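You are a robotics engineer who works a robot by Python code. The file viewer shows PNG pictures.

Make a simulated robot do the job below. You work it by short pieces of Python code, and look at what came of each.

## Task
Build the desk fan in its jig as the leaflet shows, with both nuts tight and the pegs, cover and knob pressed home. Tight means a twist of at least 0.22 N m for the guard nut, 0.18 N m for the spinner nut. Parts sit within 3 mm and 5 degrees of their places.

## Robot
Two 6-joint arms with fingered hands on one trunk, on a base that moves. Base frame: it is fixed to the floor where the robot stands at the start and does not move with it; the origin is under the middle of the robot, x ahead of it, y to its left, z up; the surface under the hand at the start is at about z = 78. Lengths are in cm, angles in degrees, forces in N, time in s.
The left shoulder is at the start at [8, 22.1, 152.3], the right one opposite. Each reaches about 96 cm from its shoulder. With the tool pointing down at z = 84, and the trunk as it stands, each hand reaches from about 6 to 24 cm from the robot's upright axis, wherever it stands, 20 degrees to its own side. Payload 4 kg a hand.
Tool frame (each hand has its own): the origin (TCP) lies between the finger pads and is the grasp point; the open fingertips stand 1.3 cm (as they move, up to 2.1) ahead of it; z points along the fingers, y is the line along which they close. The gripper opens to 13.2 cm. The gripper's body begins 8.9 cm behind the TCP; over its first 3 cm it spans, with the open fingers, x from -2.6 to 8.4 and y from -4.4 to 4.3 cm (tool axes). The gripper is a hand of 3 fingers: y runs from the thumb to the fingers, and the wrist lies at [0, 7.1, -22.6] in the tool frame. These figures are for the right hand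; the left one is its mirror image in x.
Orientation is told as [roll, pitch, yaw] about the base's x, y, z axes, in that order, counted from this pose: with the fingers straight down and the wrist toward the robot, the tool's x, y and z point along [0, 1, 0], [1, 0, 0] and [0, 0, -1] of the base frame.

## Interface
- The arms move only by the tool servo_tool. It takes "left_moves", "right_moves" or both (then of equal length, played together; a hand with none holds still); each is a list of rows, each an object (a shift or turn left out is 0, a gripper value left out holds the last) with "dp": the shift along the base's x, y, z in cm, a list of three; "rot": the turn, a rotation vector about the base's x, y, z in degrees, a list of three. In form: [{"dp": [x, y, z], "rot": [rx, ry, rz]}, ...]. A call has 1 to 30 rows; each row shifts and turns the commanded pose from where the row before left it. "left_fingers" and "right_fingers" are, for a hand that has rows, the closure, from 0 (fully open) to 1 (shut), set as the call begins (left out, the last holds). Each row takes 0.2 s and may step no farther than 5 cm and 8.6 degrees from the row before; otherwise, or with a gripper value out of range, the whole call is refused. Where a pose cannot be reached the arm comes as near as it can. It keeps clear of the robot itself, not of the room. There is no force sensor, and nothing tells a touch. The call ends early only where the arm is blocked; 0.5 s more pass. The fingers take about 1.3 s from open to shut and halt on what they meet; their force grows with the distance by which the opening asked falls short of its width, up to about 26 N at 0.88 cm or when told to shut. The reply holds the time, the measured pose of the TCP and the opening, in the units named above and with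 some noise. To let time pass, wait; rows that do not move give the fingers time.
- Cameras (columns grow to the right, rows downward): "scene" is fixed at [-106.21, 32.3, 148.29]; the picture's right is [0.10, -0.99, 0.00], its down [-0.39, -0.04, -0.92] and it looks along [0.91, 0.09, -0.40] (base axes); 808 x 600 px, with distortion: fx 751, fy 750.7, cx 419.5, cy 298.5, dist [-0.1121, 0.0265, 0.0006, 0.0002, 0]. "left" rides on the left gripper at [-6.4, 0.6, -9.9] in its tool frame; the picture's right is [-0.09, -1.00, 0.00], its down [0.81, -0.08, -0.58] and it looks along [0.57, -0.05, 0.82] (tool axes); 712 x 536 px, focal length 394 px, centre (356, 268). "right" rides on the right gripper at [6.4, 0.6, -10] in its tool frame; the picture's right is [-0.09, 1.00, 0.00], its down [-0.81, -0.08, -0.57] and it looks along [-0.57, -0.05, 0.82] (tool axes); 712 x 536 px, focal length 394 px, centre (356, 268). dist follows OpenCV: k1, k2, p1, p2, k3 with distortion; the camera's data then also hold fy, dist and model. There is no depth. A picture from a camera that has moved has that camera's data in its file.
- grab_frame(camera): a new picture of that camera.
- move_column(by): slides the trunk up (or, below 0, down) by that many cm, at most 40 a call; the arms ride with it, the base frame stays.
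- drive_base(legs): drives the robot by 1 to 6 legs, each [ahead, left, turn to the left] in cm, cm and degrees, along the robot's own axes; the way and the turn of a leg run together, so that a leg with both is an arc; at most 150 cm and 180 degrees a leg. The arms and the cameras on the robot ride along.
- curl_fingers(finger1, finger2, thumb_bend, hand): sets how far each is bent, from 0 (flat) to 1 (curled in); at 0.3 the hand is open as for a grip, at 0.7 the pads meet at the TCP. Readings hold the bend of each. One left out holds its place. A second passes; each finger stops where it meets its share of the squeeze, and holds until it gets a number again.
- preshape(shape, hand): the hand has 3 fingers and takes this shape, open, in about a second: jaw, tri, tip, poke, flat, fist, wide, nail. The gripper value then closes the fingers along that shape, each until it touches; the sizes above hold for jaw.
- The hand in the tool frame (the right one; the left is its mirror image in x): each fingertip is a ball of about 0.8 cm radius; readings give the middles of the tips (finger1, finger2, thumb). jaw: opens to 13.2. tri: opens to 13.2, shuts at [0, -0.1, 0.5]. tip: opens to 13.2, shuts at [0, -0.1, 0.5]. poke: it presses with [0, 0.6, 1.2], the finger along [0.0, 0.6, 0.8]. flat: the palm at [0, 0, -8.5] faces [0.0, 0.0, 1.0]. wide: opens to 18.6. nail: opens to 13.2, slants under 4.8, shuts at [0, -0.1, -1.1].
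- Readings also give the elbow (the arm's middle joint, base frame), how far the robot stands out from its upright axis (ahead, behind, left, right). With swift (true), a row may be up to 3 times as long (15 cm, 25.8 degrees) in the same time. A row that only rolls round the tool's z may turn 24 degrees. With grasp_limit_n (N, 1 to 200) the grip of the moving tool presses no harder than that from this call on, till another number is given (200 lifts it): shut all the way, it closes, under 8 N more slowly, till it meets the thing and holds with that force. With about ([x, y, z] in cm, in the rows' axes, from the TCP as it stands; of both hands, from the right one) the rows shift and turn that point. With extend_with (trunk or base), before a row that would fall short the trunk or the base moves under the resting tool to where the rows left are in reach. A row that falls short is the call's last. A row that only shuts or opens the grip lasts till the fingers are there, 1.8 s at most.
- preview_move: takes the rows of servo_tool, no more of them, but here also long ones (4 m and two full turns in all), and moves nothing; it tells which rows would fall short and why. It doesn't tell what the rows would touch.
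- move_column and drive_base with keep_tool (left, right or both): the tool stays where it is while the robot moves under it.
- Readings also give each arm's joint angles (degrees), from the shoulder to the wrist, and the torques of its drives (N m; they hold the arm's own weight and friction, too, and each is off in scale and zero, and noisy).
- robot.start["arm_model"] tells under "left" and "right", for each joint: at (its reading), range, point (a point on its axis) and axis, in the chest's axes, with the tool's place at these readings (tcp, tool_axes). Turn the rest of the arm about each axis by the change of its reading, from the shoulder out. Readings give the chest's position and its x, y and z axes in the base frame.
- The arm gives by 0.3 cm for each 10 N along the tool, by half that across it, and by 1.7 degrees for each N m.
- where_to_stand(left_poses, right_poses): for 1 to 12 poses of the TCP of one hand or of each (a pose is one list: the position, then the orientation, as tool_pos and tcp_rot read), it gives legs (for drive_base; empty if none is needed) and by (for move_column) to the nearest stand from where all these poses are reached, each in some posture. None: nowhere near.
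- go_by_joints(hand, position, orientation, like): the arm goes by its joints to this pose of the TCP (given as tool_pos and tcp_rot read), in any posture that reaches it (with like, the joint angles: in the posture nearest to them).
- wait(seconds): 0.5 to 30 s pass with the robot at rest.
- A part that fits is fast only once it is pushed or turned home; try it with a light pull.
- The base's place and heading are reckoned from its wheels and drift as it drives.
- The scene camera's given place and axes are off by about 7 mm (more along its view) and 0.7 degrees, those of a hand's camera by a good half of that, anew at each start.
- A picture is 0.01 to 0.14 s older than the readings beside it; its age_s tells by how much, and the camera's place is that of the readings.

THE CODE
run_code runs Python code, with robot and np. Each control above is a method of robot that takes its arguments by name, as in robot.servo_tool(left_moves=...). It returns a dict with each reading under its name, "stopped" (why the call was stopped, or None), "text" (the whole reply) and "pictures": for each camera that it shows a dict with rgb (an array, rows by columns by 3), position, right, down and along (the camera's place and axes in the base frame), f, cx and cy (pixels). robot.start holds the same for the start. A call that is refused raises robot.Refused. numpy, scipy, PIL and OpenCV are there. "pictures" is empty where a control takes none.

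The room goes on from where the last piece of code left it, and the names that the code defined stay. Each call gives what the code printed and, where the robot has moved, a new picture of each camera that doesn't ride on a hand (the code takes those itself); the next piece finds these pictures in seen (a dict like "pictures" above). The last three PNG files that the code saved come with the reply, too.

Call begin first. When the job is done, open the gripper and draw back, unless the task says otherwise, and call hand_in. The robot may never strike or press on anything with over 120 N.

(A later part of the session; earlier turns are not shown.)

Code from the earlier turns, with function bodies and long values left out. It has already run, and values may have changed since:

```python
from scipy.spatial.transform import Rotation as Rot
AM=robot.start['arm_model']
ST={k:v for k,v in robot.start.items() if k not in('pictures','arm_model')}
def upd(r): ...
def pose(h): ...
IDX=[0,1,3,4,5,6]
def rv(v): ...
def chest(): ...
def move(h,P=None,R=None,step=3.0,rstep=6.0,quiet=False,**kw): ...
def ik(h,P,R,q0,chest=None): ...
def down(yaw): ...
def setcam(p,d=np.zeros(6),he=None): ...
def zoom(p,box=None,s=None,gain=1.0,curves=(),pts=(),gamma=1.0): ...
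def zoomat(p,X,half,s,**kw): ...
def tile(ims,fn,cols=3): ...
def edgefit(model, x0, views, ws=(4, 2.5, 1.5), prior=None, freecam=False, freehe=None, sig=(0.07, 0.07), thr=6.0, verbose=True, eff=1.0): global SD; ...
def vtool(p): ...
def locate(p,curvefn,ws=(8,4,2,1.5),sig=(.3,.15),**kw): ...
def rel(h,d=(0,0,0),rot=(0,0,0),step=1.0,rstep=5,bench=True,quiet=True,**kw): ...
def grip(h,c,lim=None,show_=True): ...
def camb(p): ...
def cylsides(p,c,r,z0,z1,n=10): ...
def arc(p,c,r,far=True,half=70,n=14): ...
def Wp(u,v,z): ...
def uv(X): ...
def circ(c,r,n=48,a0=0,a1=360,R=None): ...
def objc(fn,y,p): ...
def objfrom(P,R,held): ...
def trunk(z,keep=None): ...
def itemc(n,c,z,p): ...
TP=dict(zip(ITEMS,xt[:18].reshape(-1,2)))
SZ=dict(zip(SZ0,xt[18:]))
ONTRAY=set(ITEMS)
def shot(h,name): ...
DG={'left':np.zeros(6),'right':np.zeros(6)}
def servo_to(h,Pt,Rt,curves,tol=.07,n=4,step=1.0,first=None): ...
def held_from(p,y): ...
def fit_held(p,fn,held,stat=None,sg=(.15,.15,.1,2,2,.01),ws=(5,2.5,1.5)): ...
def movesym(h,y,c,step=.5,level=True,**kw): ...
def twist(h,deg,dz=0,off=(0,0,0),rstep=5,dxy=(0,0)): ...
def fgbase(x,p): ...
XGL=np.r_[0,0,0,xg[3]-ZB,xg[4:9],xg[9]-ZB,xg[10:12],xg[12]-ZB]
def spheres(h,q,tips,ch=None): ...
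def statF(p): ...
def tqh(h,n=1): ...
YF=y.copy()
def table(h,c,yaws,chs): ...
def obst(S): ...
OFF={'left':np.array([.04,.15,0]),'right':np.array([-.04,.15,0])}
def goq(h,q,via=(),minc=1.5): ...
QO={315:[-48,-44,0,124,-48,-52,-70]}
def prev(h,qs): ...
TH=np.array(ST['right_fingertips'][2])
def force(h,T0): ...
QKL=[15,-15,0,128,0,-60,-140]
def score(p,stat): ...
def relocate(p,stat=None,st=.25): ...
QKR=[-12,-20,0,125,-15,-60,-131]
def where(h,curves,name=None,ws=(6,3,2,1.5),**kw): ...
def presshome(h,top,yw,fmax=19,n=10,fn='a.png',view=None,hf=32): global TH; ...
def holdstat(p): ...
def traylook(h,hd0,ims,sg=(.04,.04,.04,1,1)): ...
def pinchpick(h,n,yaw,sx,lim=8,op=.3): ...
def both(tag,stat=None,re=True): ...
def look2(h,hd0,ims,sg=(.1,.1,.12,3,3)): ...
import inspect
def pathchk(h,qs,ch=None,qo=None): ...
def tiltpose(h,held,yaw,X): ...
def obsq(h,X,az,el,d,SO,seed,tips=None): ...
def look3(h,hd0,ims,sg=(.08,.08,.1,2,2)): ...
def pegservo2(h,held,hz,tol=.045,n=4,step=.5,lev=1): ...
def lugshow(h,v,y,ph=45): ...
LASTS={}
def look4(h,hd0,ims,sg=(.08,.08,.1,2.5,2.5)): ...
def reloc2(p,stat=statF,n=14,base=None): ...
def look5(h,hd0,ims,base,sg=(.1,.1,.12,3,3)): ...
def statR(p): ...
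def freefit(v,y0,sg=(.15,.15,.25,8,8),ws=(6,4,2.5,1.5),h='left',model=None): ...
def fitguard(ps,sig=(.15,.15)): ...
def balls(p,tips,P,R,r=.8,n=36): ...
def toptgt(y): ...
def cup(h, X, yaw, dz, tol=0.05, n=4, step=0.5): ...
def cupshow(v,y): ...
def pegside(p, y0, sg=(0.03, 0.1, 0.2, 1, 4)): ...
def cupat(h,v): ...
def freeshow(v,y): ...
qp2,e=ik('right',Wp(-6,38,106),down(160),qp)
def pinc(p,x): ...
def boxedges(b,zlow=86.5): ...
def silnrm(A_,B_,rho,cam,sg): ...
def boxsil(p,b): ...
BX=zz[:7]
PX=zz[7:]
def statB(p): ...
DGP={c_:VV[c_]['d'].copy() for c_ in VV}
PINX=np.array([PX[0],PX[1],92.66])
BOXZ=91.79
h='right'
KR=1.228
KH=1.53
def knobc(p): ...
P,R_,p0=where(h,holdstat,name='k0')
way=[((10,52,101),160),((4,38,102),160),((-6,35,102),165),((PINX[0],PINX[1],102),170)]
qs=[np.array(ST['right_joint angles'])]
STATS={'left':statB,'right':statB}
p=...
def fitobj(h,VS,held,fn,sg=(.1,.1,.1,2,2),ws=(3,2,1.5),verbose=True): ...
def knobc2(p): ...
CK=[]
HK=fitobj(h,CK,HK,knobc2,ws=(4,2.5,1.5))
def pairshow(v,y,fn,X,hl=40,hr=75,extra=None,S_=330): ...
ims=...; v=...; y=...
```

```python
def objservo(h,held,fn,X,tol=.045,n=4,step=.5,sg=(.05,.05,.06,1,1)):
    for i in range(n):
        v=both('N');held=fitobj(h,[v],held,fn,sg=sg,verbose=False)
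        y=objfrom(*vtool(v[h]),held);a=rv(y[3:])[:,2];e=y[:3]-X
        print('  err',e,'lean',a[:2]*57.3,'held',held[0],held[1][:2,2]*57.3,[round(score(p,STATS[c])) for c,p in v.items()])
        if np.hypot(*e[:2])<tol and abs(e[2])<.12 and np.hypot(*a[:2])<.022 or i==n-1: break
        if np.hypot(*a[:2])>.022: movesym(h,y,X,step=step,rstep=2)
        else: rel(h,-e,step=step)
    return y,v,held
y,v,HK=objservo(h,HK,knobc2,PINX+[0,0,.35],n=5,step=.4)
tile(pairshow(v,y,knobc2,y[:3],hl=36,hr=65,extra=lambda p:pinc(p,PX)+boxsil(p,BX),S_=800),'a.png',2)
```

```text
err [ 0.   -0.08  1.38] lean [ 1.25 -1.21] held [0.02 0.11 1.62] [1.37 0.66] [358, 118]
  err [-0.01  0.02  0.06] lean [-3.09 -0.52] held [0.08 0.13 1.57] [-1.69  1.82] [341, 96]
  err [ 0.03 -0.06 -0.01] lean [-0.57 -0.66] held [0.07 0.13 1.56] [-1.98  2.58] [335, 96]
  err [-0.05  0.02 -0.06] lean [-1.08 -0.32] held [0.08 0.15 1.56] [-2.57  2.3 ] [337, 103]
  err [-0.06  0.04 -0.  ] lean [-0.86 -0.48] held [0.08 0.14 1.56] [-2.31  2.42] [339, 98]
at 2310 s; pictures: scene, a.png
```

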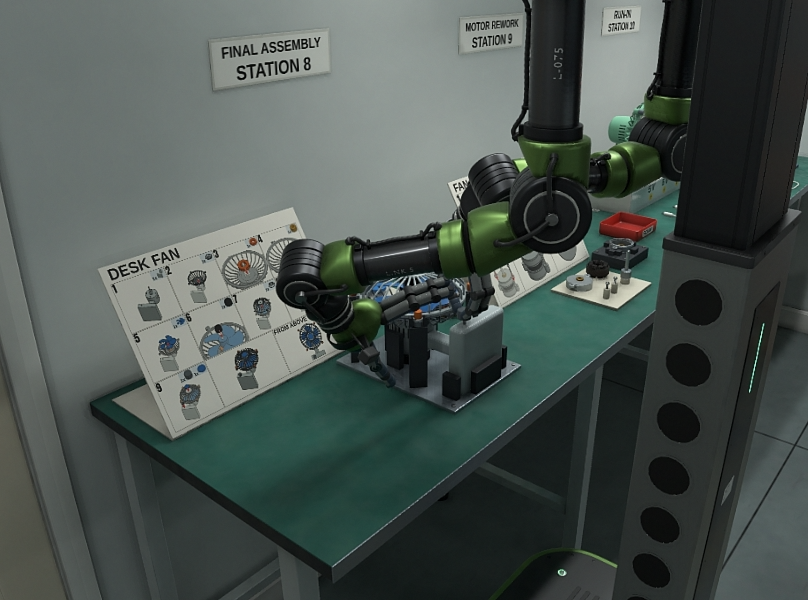

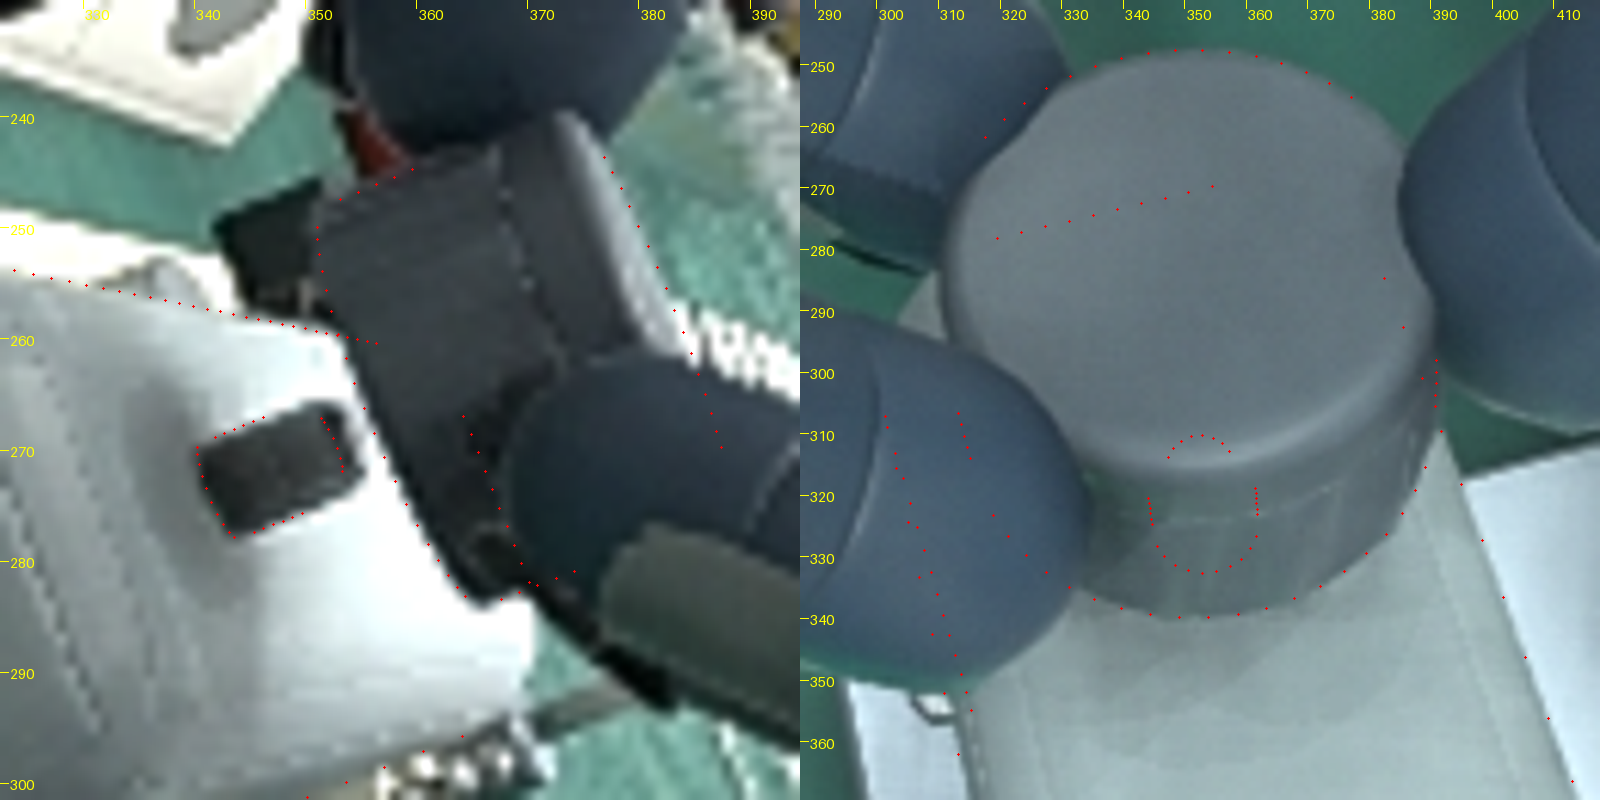

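```python
rel(h,(.04,-.02,-.15),step=.08);T0=tqh(h,2);ims=[];H0=HK
for i in range(5):
    rel(h,(0,0,-.22),step=.11);F,M=force(h,T0)
    v=both('N');hk=fitobj(h,[v],H0,knobc2,sg=(.06,.06,.15,2,2),ws=(4,2.5,1.5),verbose=False);y=objfrom(*vtool(v[h]),hk);a=rv(y[3:])[:,2]
    print(i,'off',y[:2]-PINX[:2],'gap to box %.2f'%(y[2]-BOXZ),'lean',a[:2]*57.3,'held',hk[0],'F',F,'TCP',uv(pose(h)[0]))
    ims+=pairshow(v,y,knobc2,PINX,hl=36,hr=70,S_=380)
    if abs(F[2])>9 or np.hypot(*a[:2])*57.3>6 or H0[0][2]-hk[0][2]>.2: break
tile(ims[::2]+ims[1::2],'a.png',len(ims)//2)
```

```text
0 off [0.13 0.  ] gap to box 0.85 lean [-1.99  0.65] held [0.09 0.16 1.54] F [ 1.1   0.35 -0.67] TCP [-13.35  35.06  94.33]
1 off [0.05 0.05] gap to box 0.62 lean [-1.88  0.12] held [0.1  0.14 1.56] F [-1.56  1.57 -0.6 ] TCP [-13.39  35.09  94.02]
2 off [0.05 0.05] gap to box 0.43 lean [-1.61 -0.06] held [0.1  0.13 1.56] F [-1.17  1.03 -1.  ] TCP [-13.4   34.99  93.95]
3 off [0.05 0.05] gap to box 0.28 lean [-1.62 -0.15] held [0.09 0.13 1.56] F [-1.29  1.09 -0.53] TCP [-13.32  35.03  93.74]
4 off [0.06 0.  ] gap to box 0.07 lean [-1.77 -0.1 ] held [0.09 0.13 1.54] F [-0.19 -0.49 -1.74] TCP [-13.25  34.96  93.55]
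at 2322 s; pictures: scene, a.png
```

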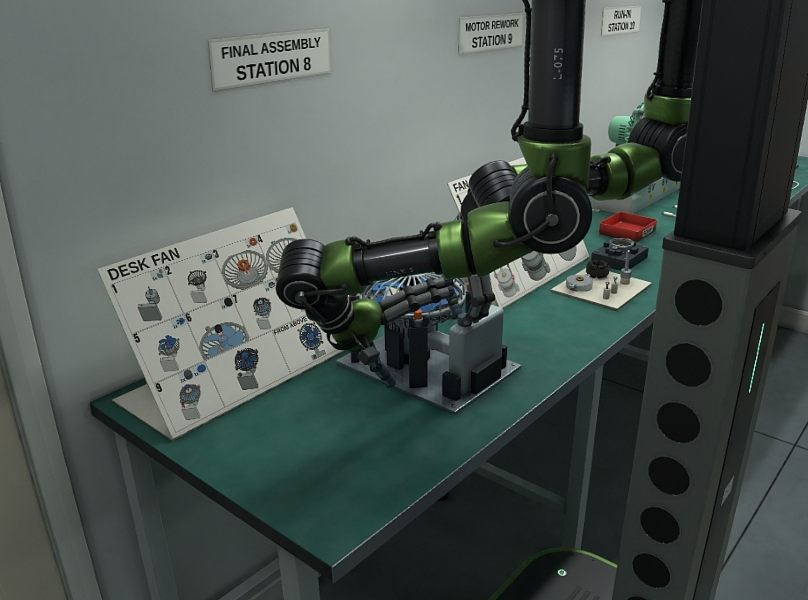

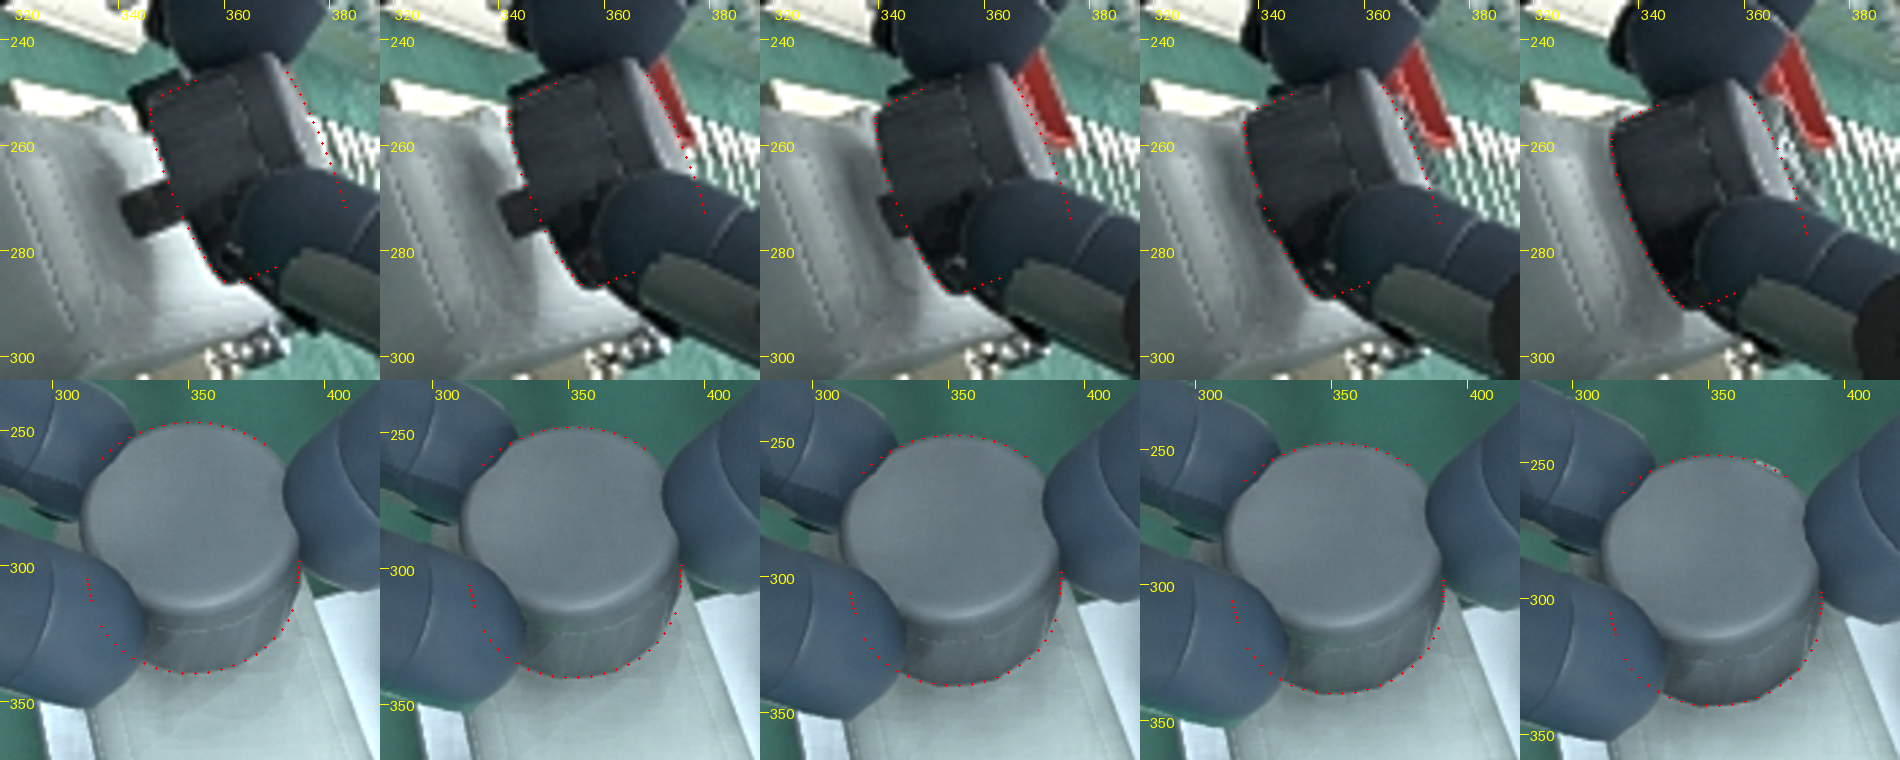

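```python
for i in range(2):
    rel(h,(0,0,-.14),step=.07);F,M=force(h,T0)
    v=both('N');hk=fitobj(h,[v],H0,knobc2,sg=(.06,.06,.15,2,2),ws=(4,2.5,1.5),verbose=False);y=objfrom(*vtool(v[h]),hk);a=rv(y[3:])[:,2]
    print(i,'off',y[:2]-PINX[:2],'gap to box %.2f'%(y[2]-BOXZ),'lean',a[:2]*57.3,'held',hk[0],'F',F,'TCP',uv(pose(h)[0]))
    if abs(F[2])>8: break
grip(h,1-4.5/13.2,200)
rel(h,(0,0,3),step=.7)
def freeobj(v,y0,fn,sg=(.1,.1,.15,2,2,.01),ws=(4,2.5,1.5)):
    y0=np.array(y0,float);y=edgefit(lambda y,p:objc(fn,y,p),y0,list(v.values()),ws=ws,prior=lambda y:(y-y0)/sg);print('obj',y,'lean',rv(y[3:])[:2,2]*57.3);return y
LASTS.clear();v=both('F');YK=freeobj(v,np.r_[PINX[:2],BOXZ+.05,0,0,0],knobc);print(YK[:3]-[*PINX[:2],BOXZ])
tile(pairshow(v,YK,knobc,PINX,hl=36,hr=65,extra=lambda p:boxsil(p,BX),S_=800),'a.png',2)
```

```text
0 off [0.04 0.01] gap to box 0.09 lean [-2.8  -0.51] held [0.09 0.13 1.5 ] F [ 2.94 -0.01 -5.51] TCP [-13.28  34.97  93.51]
1 off [0.06 0.02] gap to box 0.09 lean [-2.76 -0.55] held [0.11 0.15 1.45] F [-0.25  2.64 -8.93] TCP [-13.4   34.86  93.49]
grip 0.6590909090909091 open 4.67 [0.56, 0.56, 0.56] [[1.13, 3.19, 0.49], [-1.22, 3.19, 0.42], [-0.05, -3.11, 0.39]]
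n [50, 50] med [0.15 0.18]
obj [-13.54  34.62  91.89   0.19  -2.92  -0.  ] lean [-2.92 -0.19]
[0.03 0.01 0.1 ]
at 2330 s; pictures: scene, a.png
```

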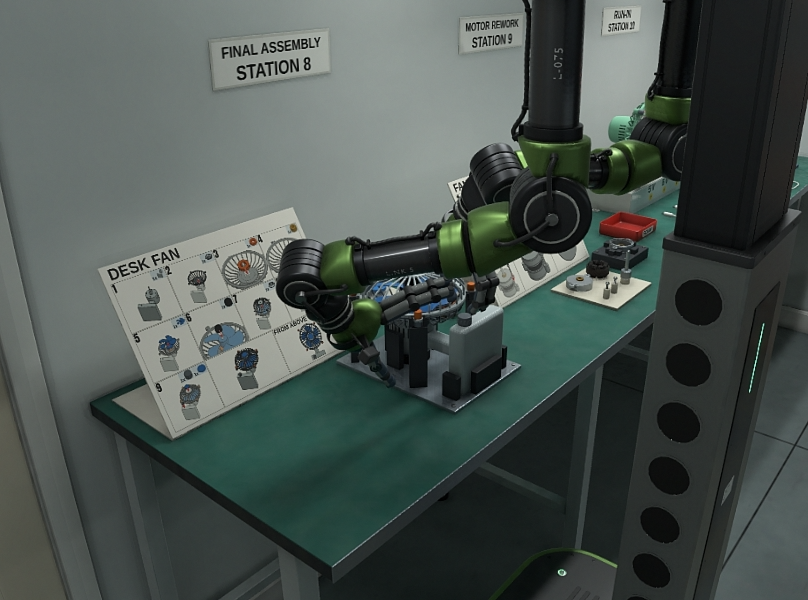

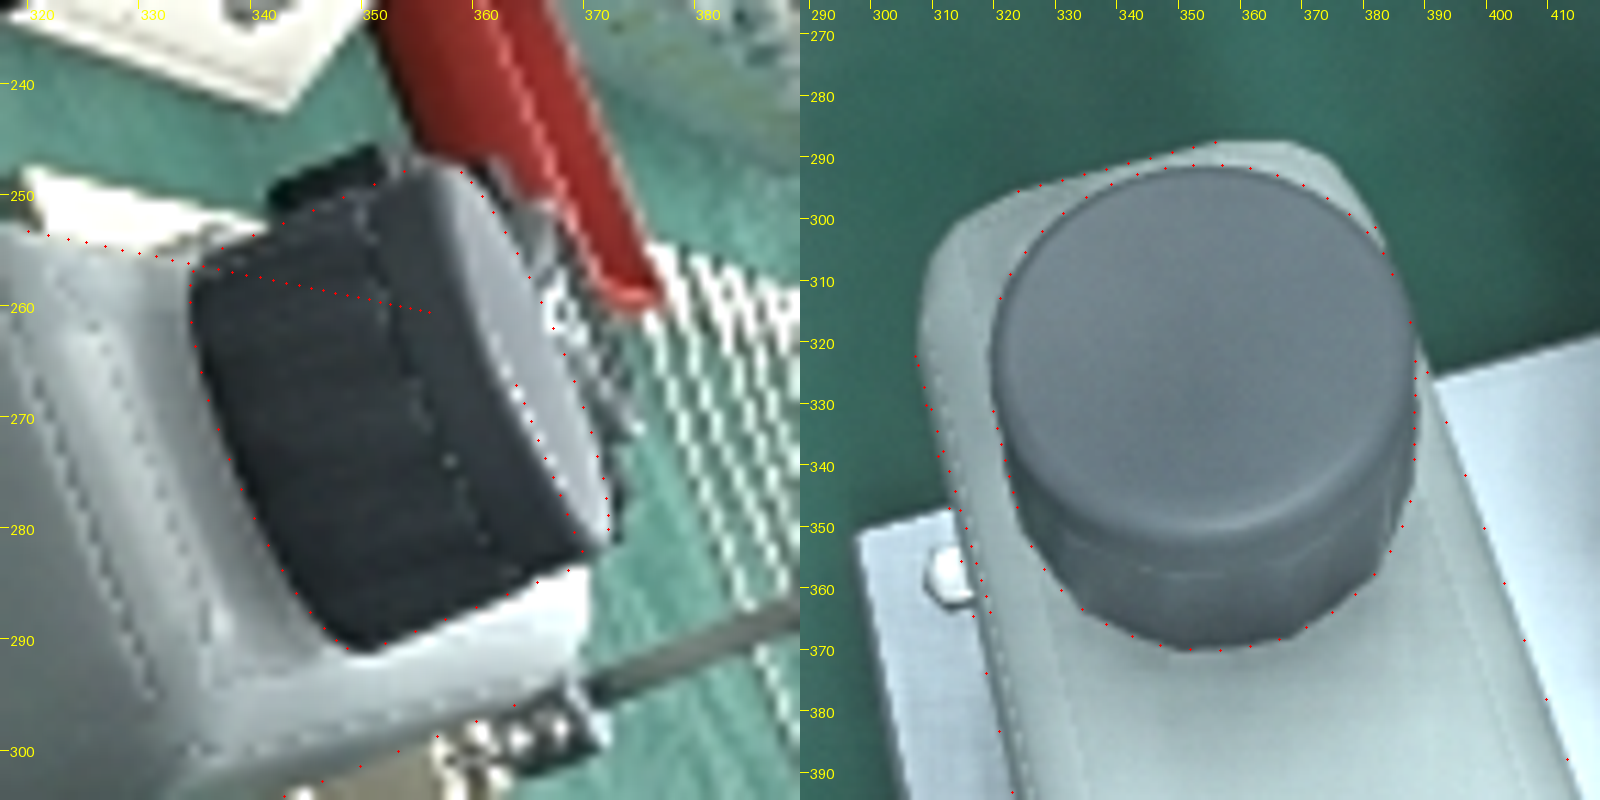

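```python
def thumbat(h,X,yaw,n=3,step=.8):
    R=down(yaw);return servo_to(h,Wp(*X)-R@TH,R,STATS[h],tol=.08,n=n,step=step)
presshome('right',np.r_[PINX[:2],YK[2]+KH],170,fmax=21,hf=36)
```

```text
gap 4.3 [-73.  -6.   0.  97. -40. -87. -95.] 0.0
 err [-0.07 -0.21  1.36] [ 0.08 -0.38 -0.1 ]
 err [ 0.04  0.08 -0.04] [-0.26  0.02 -0.07]
 err [-0.12  0.01 -0.08] [0.06 0.27 0.38]
 err [-0.12  0.01  0.78] [0.07 0.28 0.38]
 err [-0.05 -0.03  0.  ] [ 0.32 -0.15 -0.09]
0 tip [0.17 0.28 1.27] F [ 0.29  0.02 -0.47]
1 tip [0.09 0.24 0.95] F [-1.87  0.55 -4.14]
2 tip [0.08 0.23 0.93] F [ -2.6    2.   -11.39]
3 tip [0.2  0.2  1.03] F [ -5.03   1.25 -16.73]
4 tip [0.21 0.26 1.02] F [ -5.09   2.17 -23.21]
at 2349 s; pictures: scene, a.png
```

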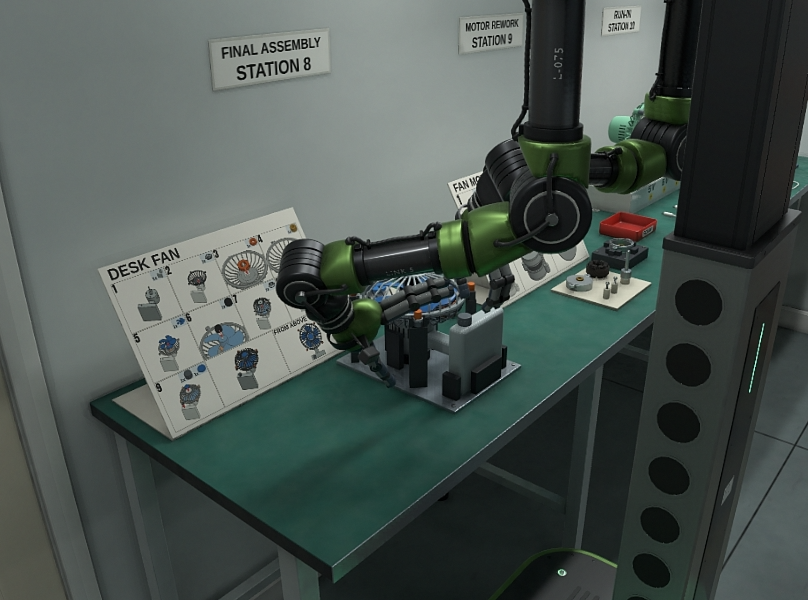

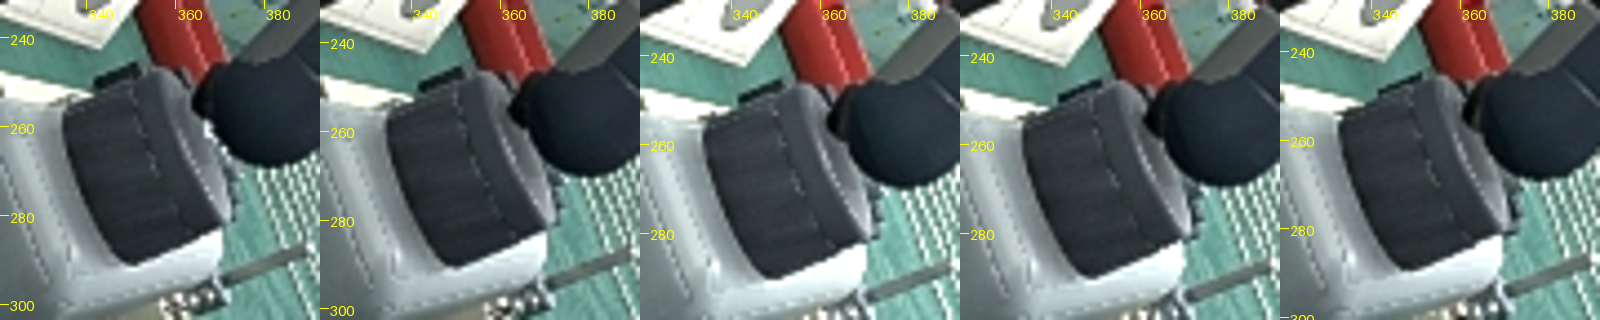

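```python
R=down(170);off=np.array([.05,.15,0]);h='right'
P,R_,p=servo_to(h,Wp(*PINX[:2],96.8)-R@off,R,statB,tol=.12,n=3,step=.9)
LASTS.clear();v=both('F');Y1=freeobj(v,YK,knobc);print(Y1[:3]-[*PINX[:2],BOXZ])
grip(h,1-3.6/13.2,4)
P,R_,p=servo_to(h,Wp(*PINX[:2],93.5)-R@off,R,statB,tol=.1,n=3,step=.6,first=(P,R_,p))
grip(h,1-2.7/13.2,4);grip(h,1,4);upd(robot.wait(seconds=1))
T0=tqh(h,2);ims=[]
def kside(tag):
    p=shot('left',tag);p['d']=DG['left'].copy();setcam(p,p['d']);locate(p,statB,ws=(3,2,1.5),verbose=False)
    y=edgefit(lambda y,p:objc(lambda p_:[arc(p_,[0,0,0],KR,False,65,24)],np.r_[Y1[:2],y[0],0,0,0],p),[Y1[2]],[p],ws=(4,2.5,1.5),verbose=False)
    ims.append(zoomat(p,Wp(*PINX),36,5,gain=1.5));return y[0]-BOXZ
print('start',kside('Z'))
for i in range(4):
    rel(h,(0,0,.15),step=.075);F,M=force(h,T0);g=kside('Z');print(i,'gap %.2f'%g,'F',F,uv(pose(h)[0]))
    if g>.25: break
tile(ims,'a.png',5)
```

```text
err [-0.57 -3.27  1.1 ] [ 0.02 -0.08 -0.13]
 err [0.07 0.11 0.1 ] [ 0.01  0.01 -0.17]
 err [ 0.07 -0.03 -0.06] [ 0.09  0.17 -0.05]
n [50, 50] med [0.17 0.2 ]
obj [-13.54  34.62  91.88   0.15  -3.05  -0.  ] lean [-3.05 -0.15]
[0.04 0.01 0.09]
grip 0.7272727272727273 open 3.71 [0.59, 0.59, 0.59] [[1.3, 2.59, 0.43], [-1.17, 2.64, 0.52], [0.02, -2.69, 0.39]]
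 err [ 0.07 -0.03  3.24] [ 0.09  0.17 -0.05]
 err [-0.06  0.04 -0.1 ] [-0.02  0.12  0.44]
 err [0.09 0.04 0.07] [-0.27 -0.11 -0.03]
grip 0.7954545454545454 open 2.76 [0.62, 0.62, 0.62] [[1.23, 2.13, 0.56], [-1.11, 2.16, 0.5], [0.02, -2.16, 0.34]]
grip 1 open 1.76 [0.65, 0.64, 0.64] [[1.19, 1.68, 0.48], [-1.23, 1.74, 0.66], [0.0, -1.81, 0.43]]
start 0.04033565715265297
0 gap 0.04 F [-0.41  0.77  1.68] [-13.37  34.9   93.74]
1 gap 0.04 F [-0.02 -0.71  3.97] [-13.27  34.92  93.8 ]
2 gap 0.04 F [-1.01 -0.82  4.22] [-13.5   34.86  94.07]
3 gap 0.04 F [-0.12  0.22 -0.74] [-13.54  34.98  94.34]
at 2370 s; pictures: scene, a.png
```

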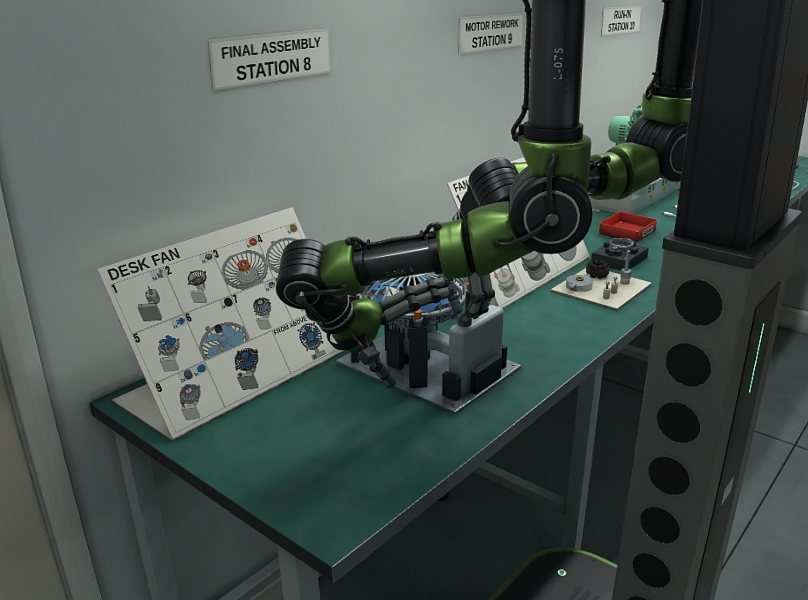

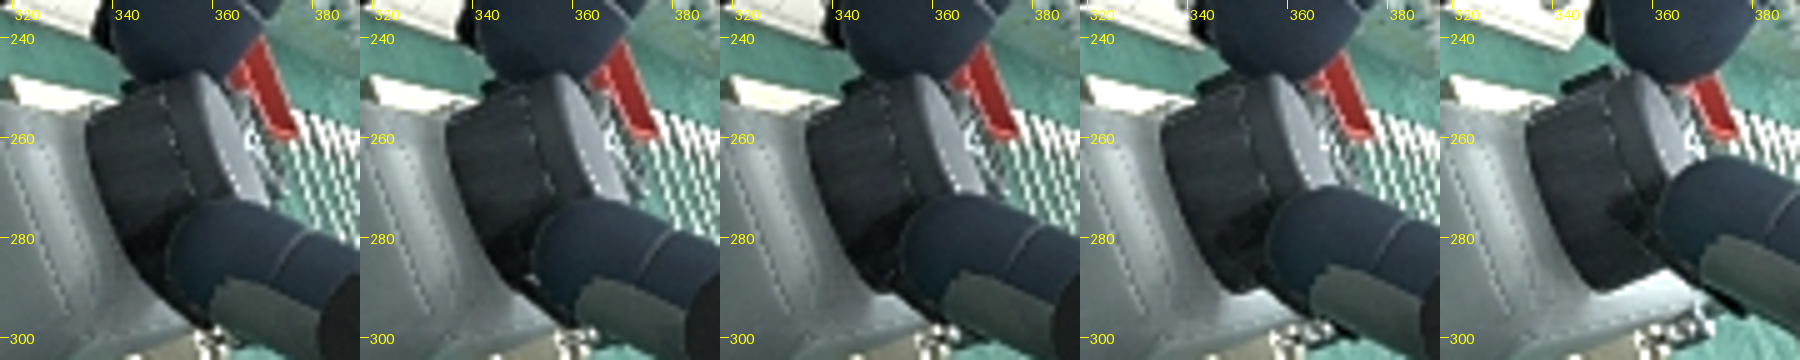

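```python
grip(h,1-6.2/13.2,12);rel(h,(0,0,3),step=1);rel(h,(0,0,5),step=2)
pathchk('right',[ST['right_joint angles'],qp2,QKR]);goq('right',QKR,via=[qp2])
goq('left',QKL)
c,A=chest();tipsC=ST['right_fingertips'];rg=np.array(AM['right']['range'])
for ch in(145,143):
    C=(np.r_[c[:2],ch],A)
    for yaw in(120,128,135,145,155):
        q,e=ik('right',Wp(*TP['cover'],80.6),down(yaw),[-14,30,0,45,-40,-60,-110],C);S=spheres('right',q,tipsC,C)
        B_=np.array([uv(x) for x in S[:,:3]])
        print(ch,yaw,q.round(),round(e,2),'margin',np.minimum(q-rg[:,0],rg[:,1]-q)[IDX].min().round(),'obst %.1f'%obst(S[24:]),'max v %.1f'%(B_[:,1]+S[:,3]).max())
table('right',[*YF[:2],98],range(105,240,15),[157.6])
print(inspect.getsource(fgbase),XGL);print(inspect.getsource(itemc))
```

```text
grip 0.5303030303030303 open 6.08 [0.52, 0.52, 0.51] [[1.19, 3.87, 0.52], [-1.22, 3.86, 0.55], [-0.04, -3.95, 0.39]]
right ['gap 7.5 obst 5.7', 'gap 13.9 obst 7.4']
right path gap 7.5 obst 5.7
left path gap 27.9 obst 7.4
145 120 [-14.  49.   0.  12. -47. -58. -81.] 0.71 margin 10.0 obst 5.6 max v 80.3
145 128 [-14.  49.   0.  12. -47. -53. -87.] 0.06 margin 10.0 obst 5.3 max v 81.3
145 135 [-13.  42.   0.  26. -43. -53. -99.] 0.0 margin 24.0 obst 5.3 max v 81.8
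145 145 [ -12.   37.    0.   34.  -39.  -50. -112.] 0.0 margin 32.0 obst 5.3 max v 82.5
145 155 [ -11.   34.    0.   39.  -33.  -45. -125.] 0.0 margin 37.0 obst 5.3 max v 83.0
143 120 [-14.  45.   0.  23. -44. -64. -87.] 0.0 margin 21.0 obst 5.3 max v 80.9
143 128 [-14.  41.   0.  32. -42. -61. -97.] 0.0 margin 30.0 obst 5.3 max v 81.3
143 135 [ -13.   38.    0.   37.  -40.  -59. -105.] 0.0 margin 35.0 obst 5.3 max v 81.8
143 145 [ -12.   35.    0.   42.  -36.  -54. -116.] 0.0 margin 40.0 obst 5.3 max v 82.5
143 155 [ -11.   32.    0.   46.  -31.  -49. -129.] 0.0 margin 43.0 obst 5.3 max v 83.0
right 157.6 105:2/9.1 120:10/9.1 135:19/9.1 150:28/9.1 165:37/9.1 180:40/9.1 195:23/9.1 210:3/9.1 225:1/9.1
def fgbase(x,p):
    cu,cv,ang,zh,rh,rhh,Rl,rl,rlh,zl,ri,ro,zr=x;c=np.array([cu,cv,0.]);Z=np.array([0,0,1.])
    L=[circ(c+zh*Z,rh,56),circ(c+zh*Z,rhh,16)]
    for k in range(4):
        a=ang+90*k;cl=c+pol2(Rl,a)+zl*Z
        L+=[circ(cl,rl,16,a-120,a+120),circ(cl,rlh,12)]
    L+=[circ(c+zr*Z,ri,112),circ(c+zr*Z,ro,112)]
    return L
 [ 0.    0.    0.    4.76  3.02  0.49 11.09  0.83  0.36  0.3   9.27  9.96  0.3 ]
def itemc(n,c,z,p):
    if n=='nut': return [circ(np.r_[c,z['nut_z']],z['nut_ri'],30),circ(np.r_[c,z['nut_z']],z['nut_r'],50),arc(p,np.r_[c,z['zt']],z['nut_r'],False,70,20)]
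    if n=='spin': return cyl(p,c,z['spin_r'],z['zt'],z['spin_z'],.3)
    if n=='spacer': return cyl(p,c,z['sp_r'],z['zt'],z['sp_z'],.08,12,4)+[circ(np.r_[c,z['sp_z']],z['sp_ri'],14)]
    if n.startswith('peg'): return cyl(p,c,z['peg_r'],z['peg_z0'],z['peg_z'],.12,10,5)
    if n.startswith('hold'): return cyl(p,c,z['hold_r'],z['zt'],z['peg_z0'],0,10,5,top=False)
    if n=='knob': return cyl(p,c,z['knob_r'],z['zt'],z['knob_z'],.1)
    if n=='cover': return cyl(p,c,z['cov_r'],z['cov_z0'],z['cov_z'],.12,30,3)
at 2380 s; pictures: scene
```

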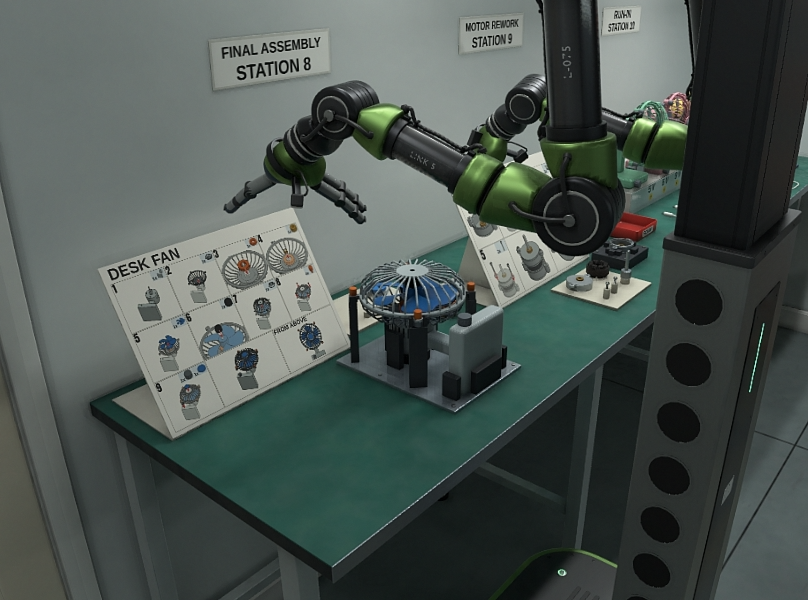

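```python
CH=143;h='right'
qc,e=ik('right',Wp(*TP['cover'],88+157.6-CH),down(132),[-13,30,0,55,-40,-65,-110]);print(qc,e)
pathchk('right',[ST['right_joint angles'],qc]);goq('right',qc)
mins=[]
for ch in(157,152,147,CH):
    C=(np.r_[c[:2],ch],A);o_=[round(obst(spheres(h_,ST[h_+'_joint angles'],ST[h_+'_fingertips'],C)),1) for h_ in('left','right')];print(ch,o_);mins+=o_
if min(mins)>2:
    trunk(CH)
    p=shot('right','t');p['d']=np.array([.2,.14,-.05,0,.1,0]);setcam(p,p['d']);relocate(p,holdstat)
    print(uv(vtool(p)[0]))
    tile([zoom(p,(106,150,606,536),2.4,gain=1.3,curves=[np.concatenate(holdstat(p))])],'a.png',1)
```

```text
[ -13.32   33.99    0.     56.11  -36.55  -72.56 -112.31] 3.25306954521288e-10
right ['gap 27.6 obst 8.2']
right path gap 27.6 obst 8.2
157 [np.float64(15.9), np.float64(14.7)]
152 [np.float64(11.8), np.float64(13.0)]
147 [np.float64(8.0), np.float64(8.2)]
143 [np.float64(5.1), np.float64(4.2)]
chest [0.5, 8.42, 143.28] L [-31.93  55.01  96.89] R [ 8.56 76.48 87.71] []
right d [ 0.18  0.25 -0.08 -0.21  0.17 -0.02] [187, 187, 187, 188, 187, 187, 187, 59, 30, 187]
[ 8.59 76.85 87.52]
at 2386 s; pictures: scene, a.png
```

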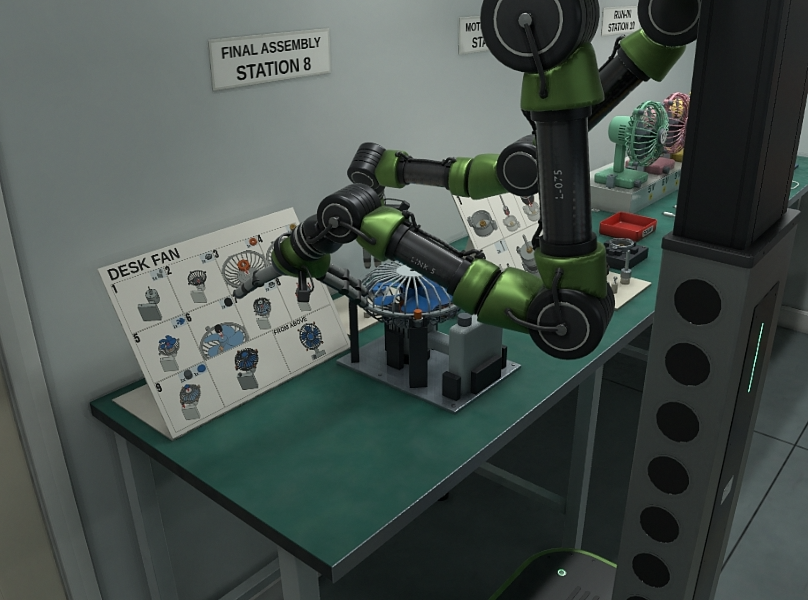

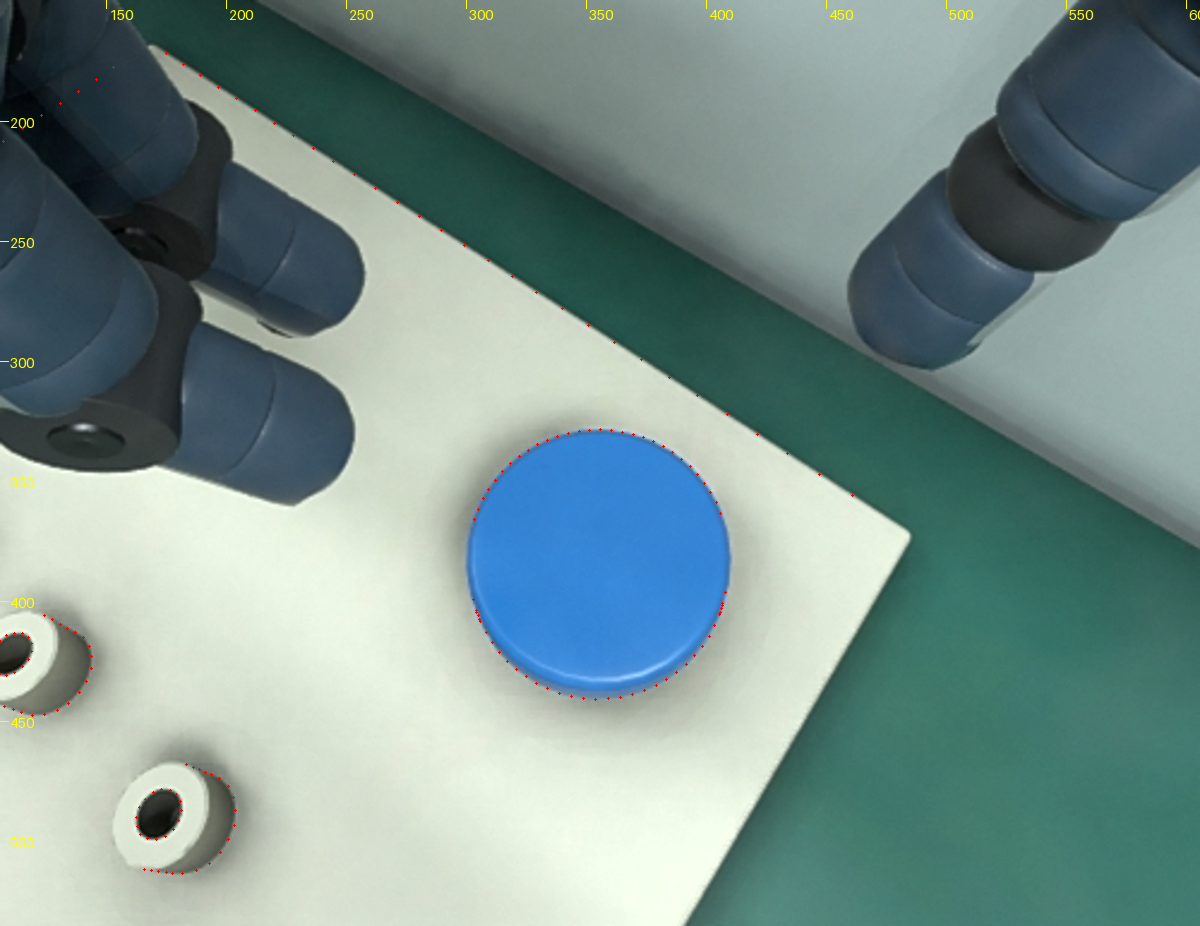

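```python
CR=2.40;CHH=.79
def covc(p):
    cz=camb(p)[2]
    return [arc(p,[0,0,CHH-.06],CR-.06,cz>CHH,65,30),arc(p,[0,0,.06],CR-.06,cz<0,65,30)]
R=down(132);off=np.array([.03,.1,0])
P,R_,p=servo_to(h,Wp(*TP['cover'],84)-R@off,R,holdstat,tol=.15,n=2,step=.9)
P,R_,p=servo_to(h,Wp(*TP['cover'],82.2)-R@off,R,holdstat,tol=.1,n=3,step=.6,first=(P,R_,p))
P,R_,p=servo_to(h,Wp(*TP['cover'],80.56)-R@off,R,holdstat,tol=.07,n=5,step=.45,first=(P,R_,p))
pa=p
grip(h,1-5.1/13.2,9);grip(h,1,9);upd(robot.wait(seconds=.7));ONTRAY.discard('cover')
P,R_,p0=where(h,holdstat,name='k0')
HC=held_from(p0,np.r_[TP['cover'],SZ['cov_z0'],0,0,0]);print(HC[0])
rel(h,(0,0,1.8),step=.3)
P,R_,p=where(h,holdstat,name='k1');print(ST['right_fingertips'],ST['right_opening'])
HC,_=fit_held(p,covc,HC,ws=(6,4,2.5,1.5),sg=(.15,.15,.1,2,2,.01))
tile([zoom(q_,(226,170,486,380),2.4,gain=1.3,curves=[np.concatenate(objc(covc,objfrom(*vtool(q_),HC),q_))]) for q_ in(pa,p0,p)],'a.png',3)
```

```text
err [-0.32  0.44  3.5 ] [-0.38 -0.17  0.09]
 err [0.03 0.   0.01] [0.02 0.03 0.05]
 err [0.03 0.   1.81] [0.02 0.03 0.05]
 err [-0.07 -0.15 -0.05] [ 0.11 -0.    0.04]
 err [-0.03  0.03  0.05] [0.1  0.02 0.04]
 err [-0.03  0.03  1.69] [0.1  0.02 0.04]
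 err [-0.01 -0.04  0.06] [ 0.2  -0.04  0.01]
 err [-0.01 -0.04  0.06] [ 0.21 -0.03  0.02]
 err [ 0.05 -0.02 -0.08] [-0.24 -0.28 -0.35]
 err [0.06 0.09 0.11] [ 0.09 -0.01  0.13]
grip 0.6136363636363636 open 5.13 [0.55, 0.55, 0.54] [[1.22, 3.32, 0.42], [-1.18, 3.29, 0.47], [0.01, -3.53, 0.34]]
grip 1 open 4.19 [0.57, 0.58, 0.57] [[1.21, 2.85, 0.5], [-1.22, 2.96, 0.51], [0.0, -2.9, 0.44]]
[0.07 0.17 1.14]
[[1.21, 2.85, 0.5], [-1.22, 2.96, 0.51], [0.0, -2.9, 0.44]] 4.19
n [55] med [0.09]
held [0.19 0.08 0.92] axis [  0.94   0.3  -57.29] pose [ 8.99 76.37 81.53  0.88  0.38  0.06]
at 2402 s; pictures: scene, a.png
```

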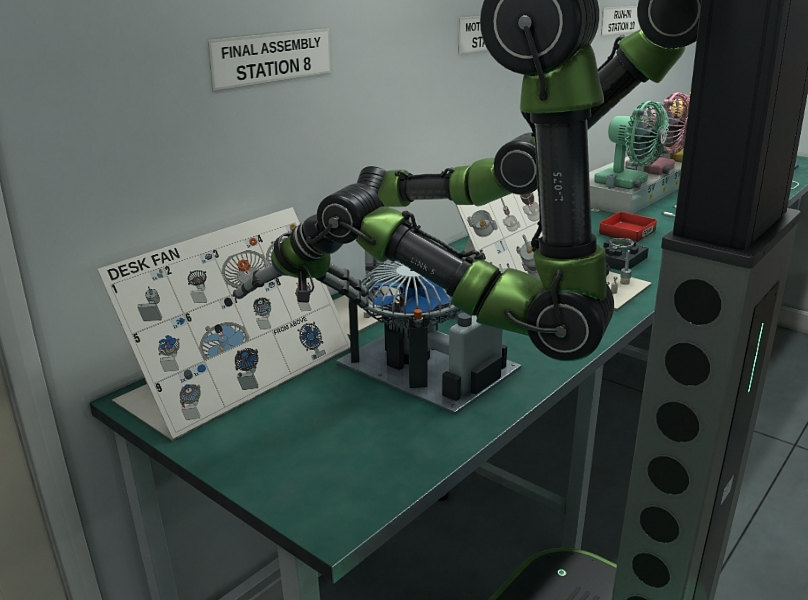

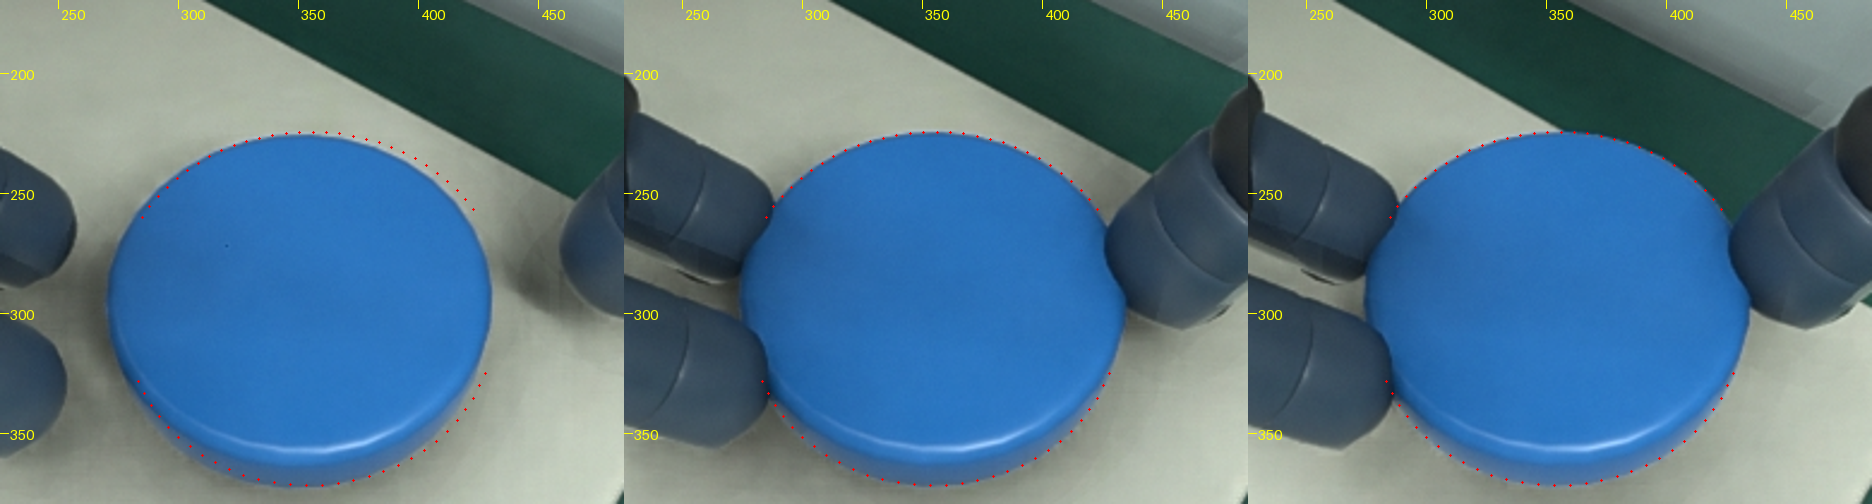

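```python
HUB=np.r_[YF[:2],YF[2]+XGL[3]];print(HUB)
rel(h,(0,-1.0,103-14.4-uv(pose(h)[0])[2]),step=1.5);trunk(157.6)
way=[((3,64,103),145),((HUB[0],HUB[1],102.5),170)]
qs=[np.array(ST['right_joint angles'])]
for X_,yw in way:
    q,e=ik(h,Wp(*X_),down(yw),qs[-1]);qs.append(q);print(q.round(),round(e,3))
pathchk(h,qs)
qlow,e=ik(h,Wp(*HUB[:2],98),down(170),qs[-1]);q200,e=ik(h,Wp(*HUB[:2],100.5),down(190),qs[-1]);q140,e=ik(h,Wp(*HUB[:2],100.5),down(135),qs[-1])
SR=np.vstack([spheres('right',q_,ST['right_fingertips']) for q_ in(qlow,qs[-1],q200,q140)])
cand=[obsq('left',HUB+[0,0,.5],az,el,d,SR,QO['pin']) for az,el,d in((180,12,24),(190,12,24),(200,12,24),(185,8,25))]
for q_ in cand: prev('left',[ST['left_joint angles'],q_])
if prev(h,qs):
    for X_,yw in way: move(h,Wp(*X_),down(yw),step=2.2,rstep=4,quiet=True)
print(ST['right_fingertips'])
```

```text
[-9.76 49.58 96.72]
chest [0.51, 8.28, 157.58] L [-31.89  55.01 111.55] R [  8.89  75.2  103.23] []
[ -23.   14.    0.   88.  -34.  -80. -122.] 0.0
[ -45.    3.    0.  101.  -33.  -81. -126.] 0.0
right ['gap 22.3 obst 9.3', 'gap 8.5 obst 4.0']
[  14.    8.    0.   80.   29.  -94. -154.] az 180 el 12 d 24.0 off 0 gap 5.3 obst 3.6
[  17.   -4.    0.   95.   31.  -84. -155.] az -170 el 12 d 24.0 off 0 gap 6.0 obst 4.1
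[  20.   -0.    0.   85.   29. -100. -132.] az -160 el 12 d 24.1 off 2 gap 4.0 obst 3.5
[  19.    1.    0.   86.   35.  -88. -161.] az -175 el 8 d 25.0 off 0 gap 6.8 obst 4.6
6 every row is in reach
5 every row is in reach
7 every row is in reach
5 every row is in reach
7 every row is in reach
[[1.21, 2.85, 0.5], [-1.18, 2.77, 0.5], [0.0, -2.9, 0.44]]
at 2410 s; pictures: scene
```

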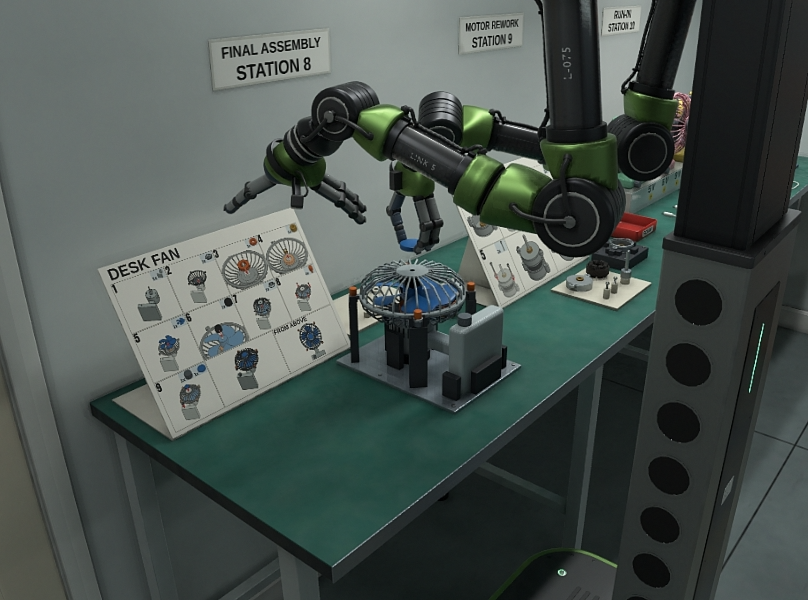

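```python
QO['hub']=cand[3].round();pathchk('left',[ST['left_joint angles'],QO['hub']]);goq('left',QO['hub'])
STATS={'left':statB,'right':statF};LASTS.clear()
for c_ in('left','right'):
    p=shot(c_,'t');p['d']=np.array([-.25,.2,0,0,0,-.1]);setcam(p,p['d']);relocate(p,STATS[c_],st=.2)
v=both('K0');y=objfrom(*vtool(v[h]),HC);print(y)
tile([zoomat(v['left'],Wp(*y[:3])-[0,0,2],75,5.5,gain=1.3,curves=[np.concatenate(objc(covc,y,v['left'])+[circ(HUB,.49,12),circ(HUB,3.02,40)])]),zoom(v['right'],(216,210,496,490),2.95,gain=1.2,curves=[np.concatenate(objc(covc,y,v['right'])+statF(v['right']))])],'a.png',2)
```

```text
left ['gap 7.5 obst 4.1']
left path gap 7.5 obst 4.1
left d [-0.15  0.23  0.23  0.13  0.1   0.02] [377, 343, 242, 236, 376, 342, 263, 300, 235, 375]
right d [-0.22  0.19  0.02  0.04 -0.03  0.02] [186, 187, 187, 186, 187, 184, 73, 65, 66, 188]
[ -9.66  49.35 101.52   0.95   0.88  37.77]
at 2415 s; pictures: scene, a.png
```

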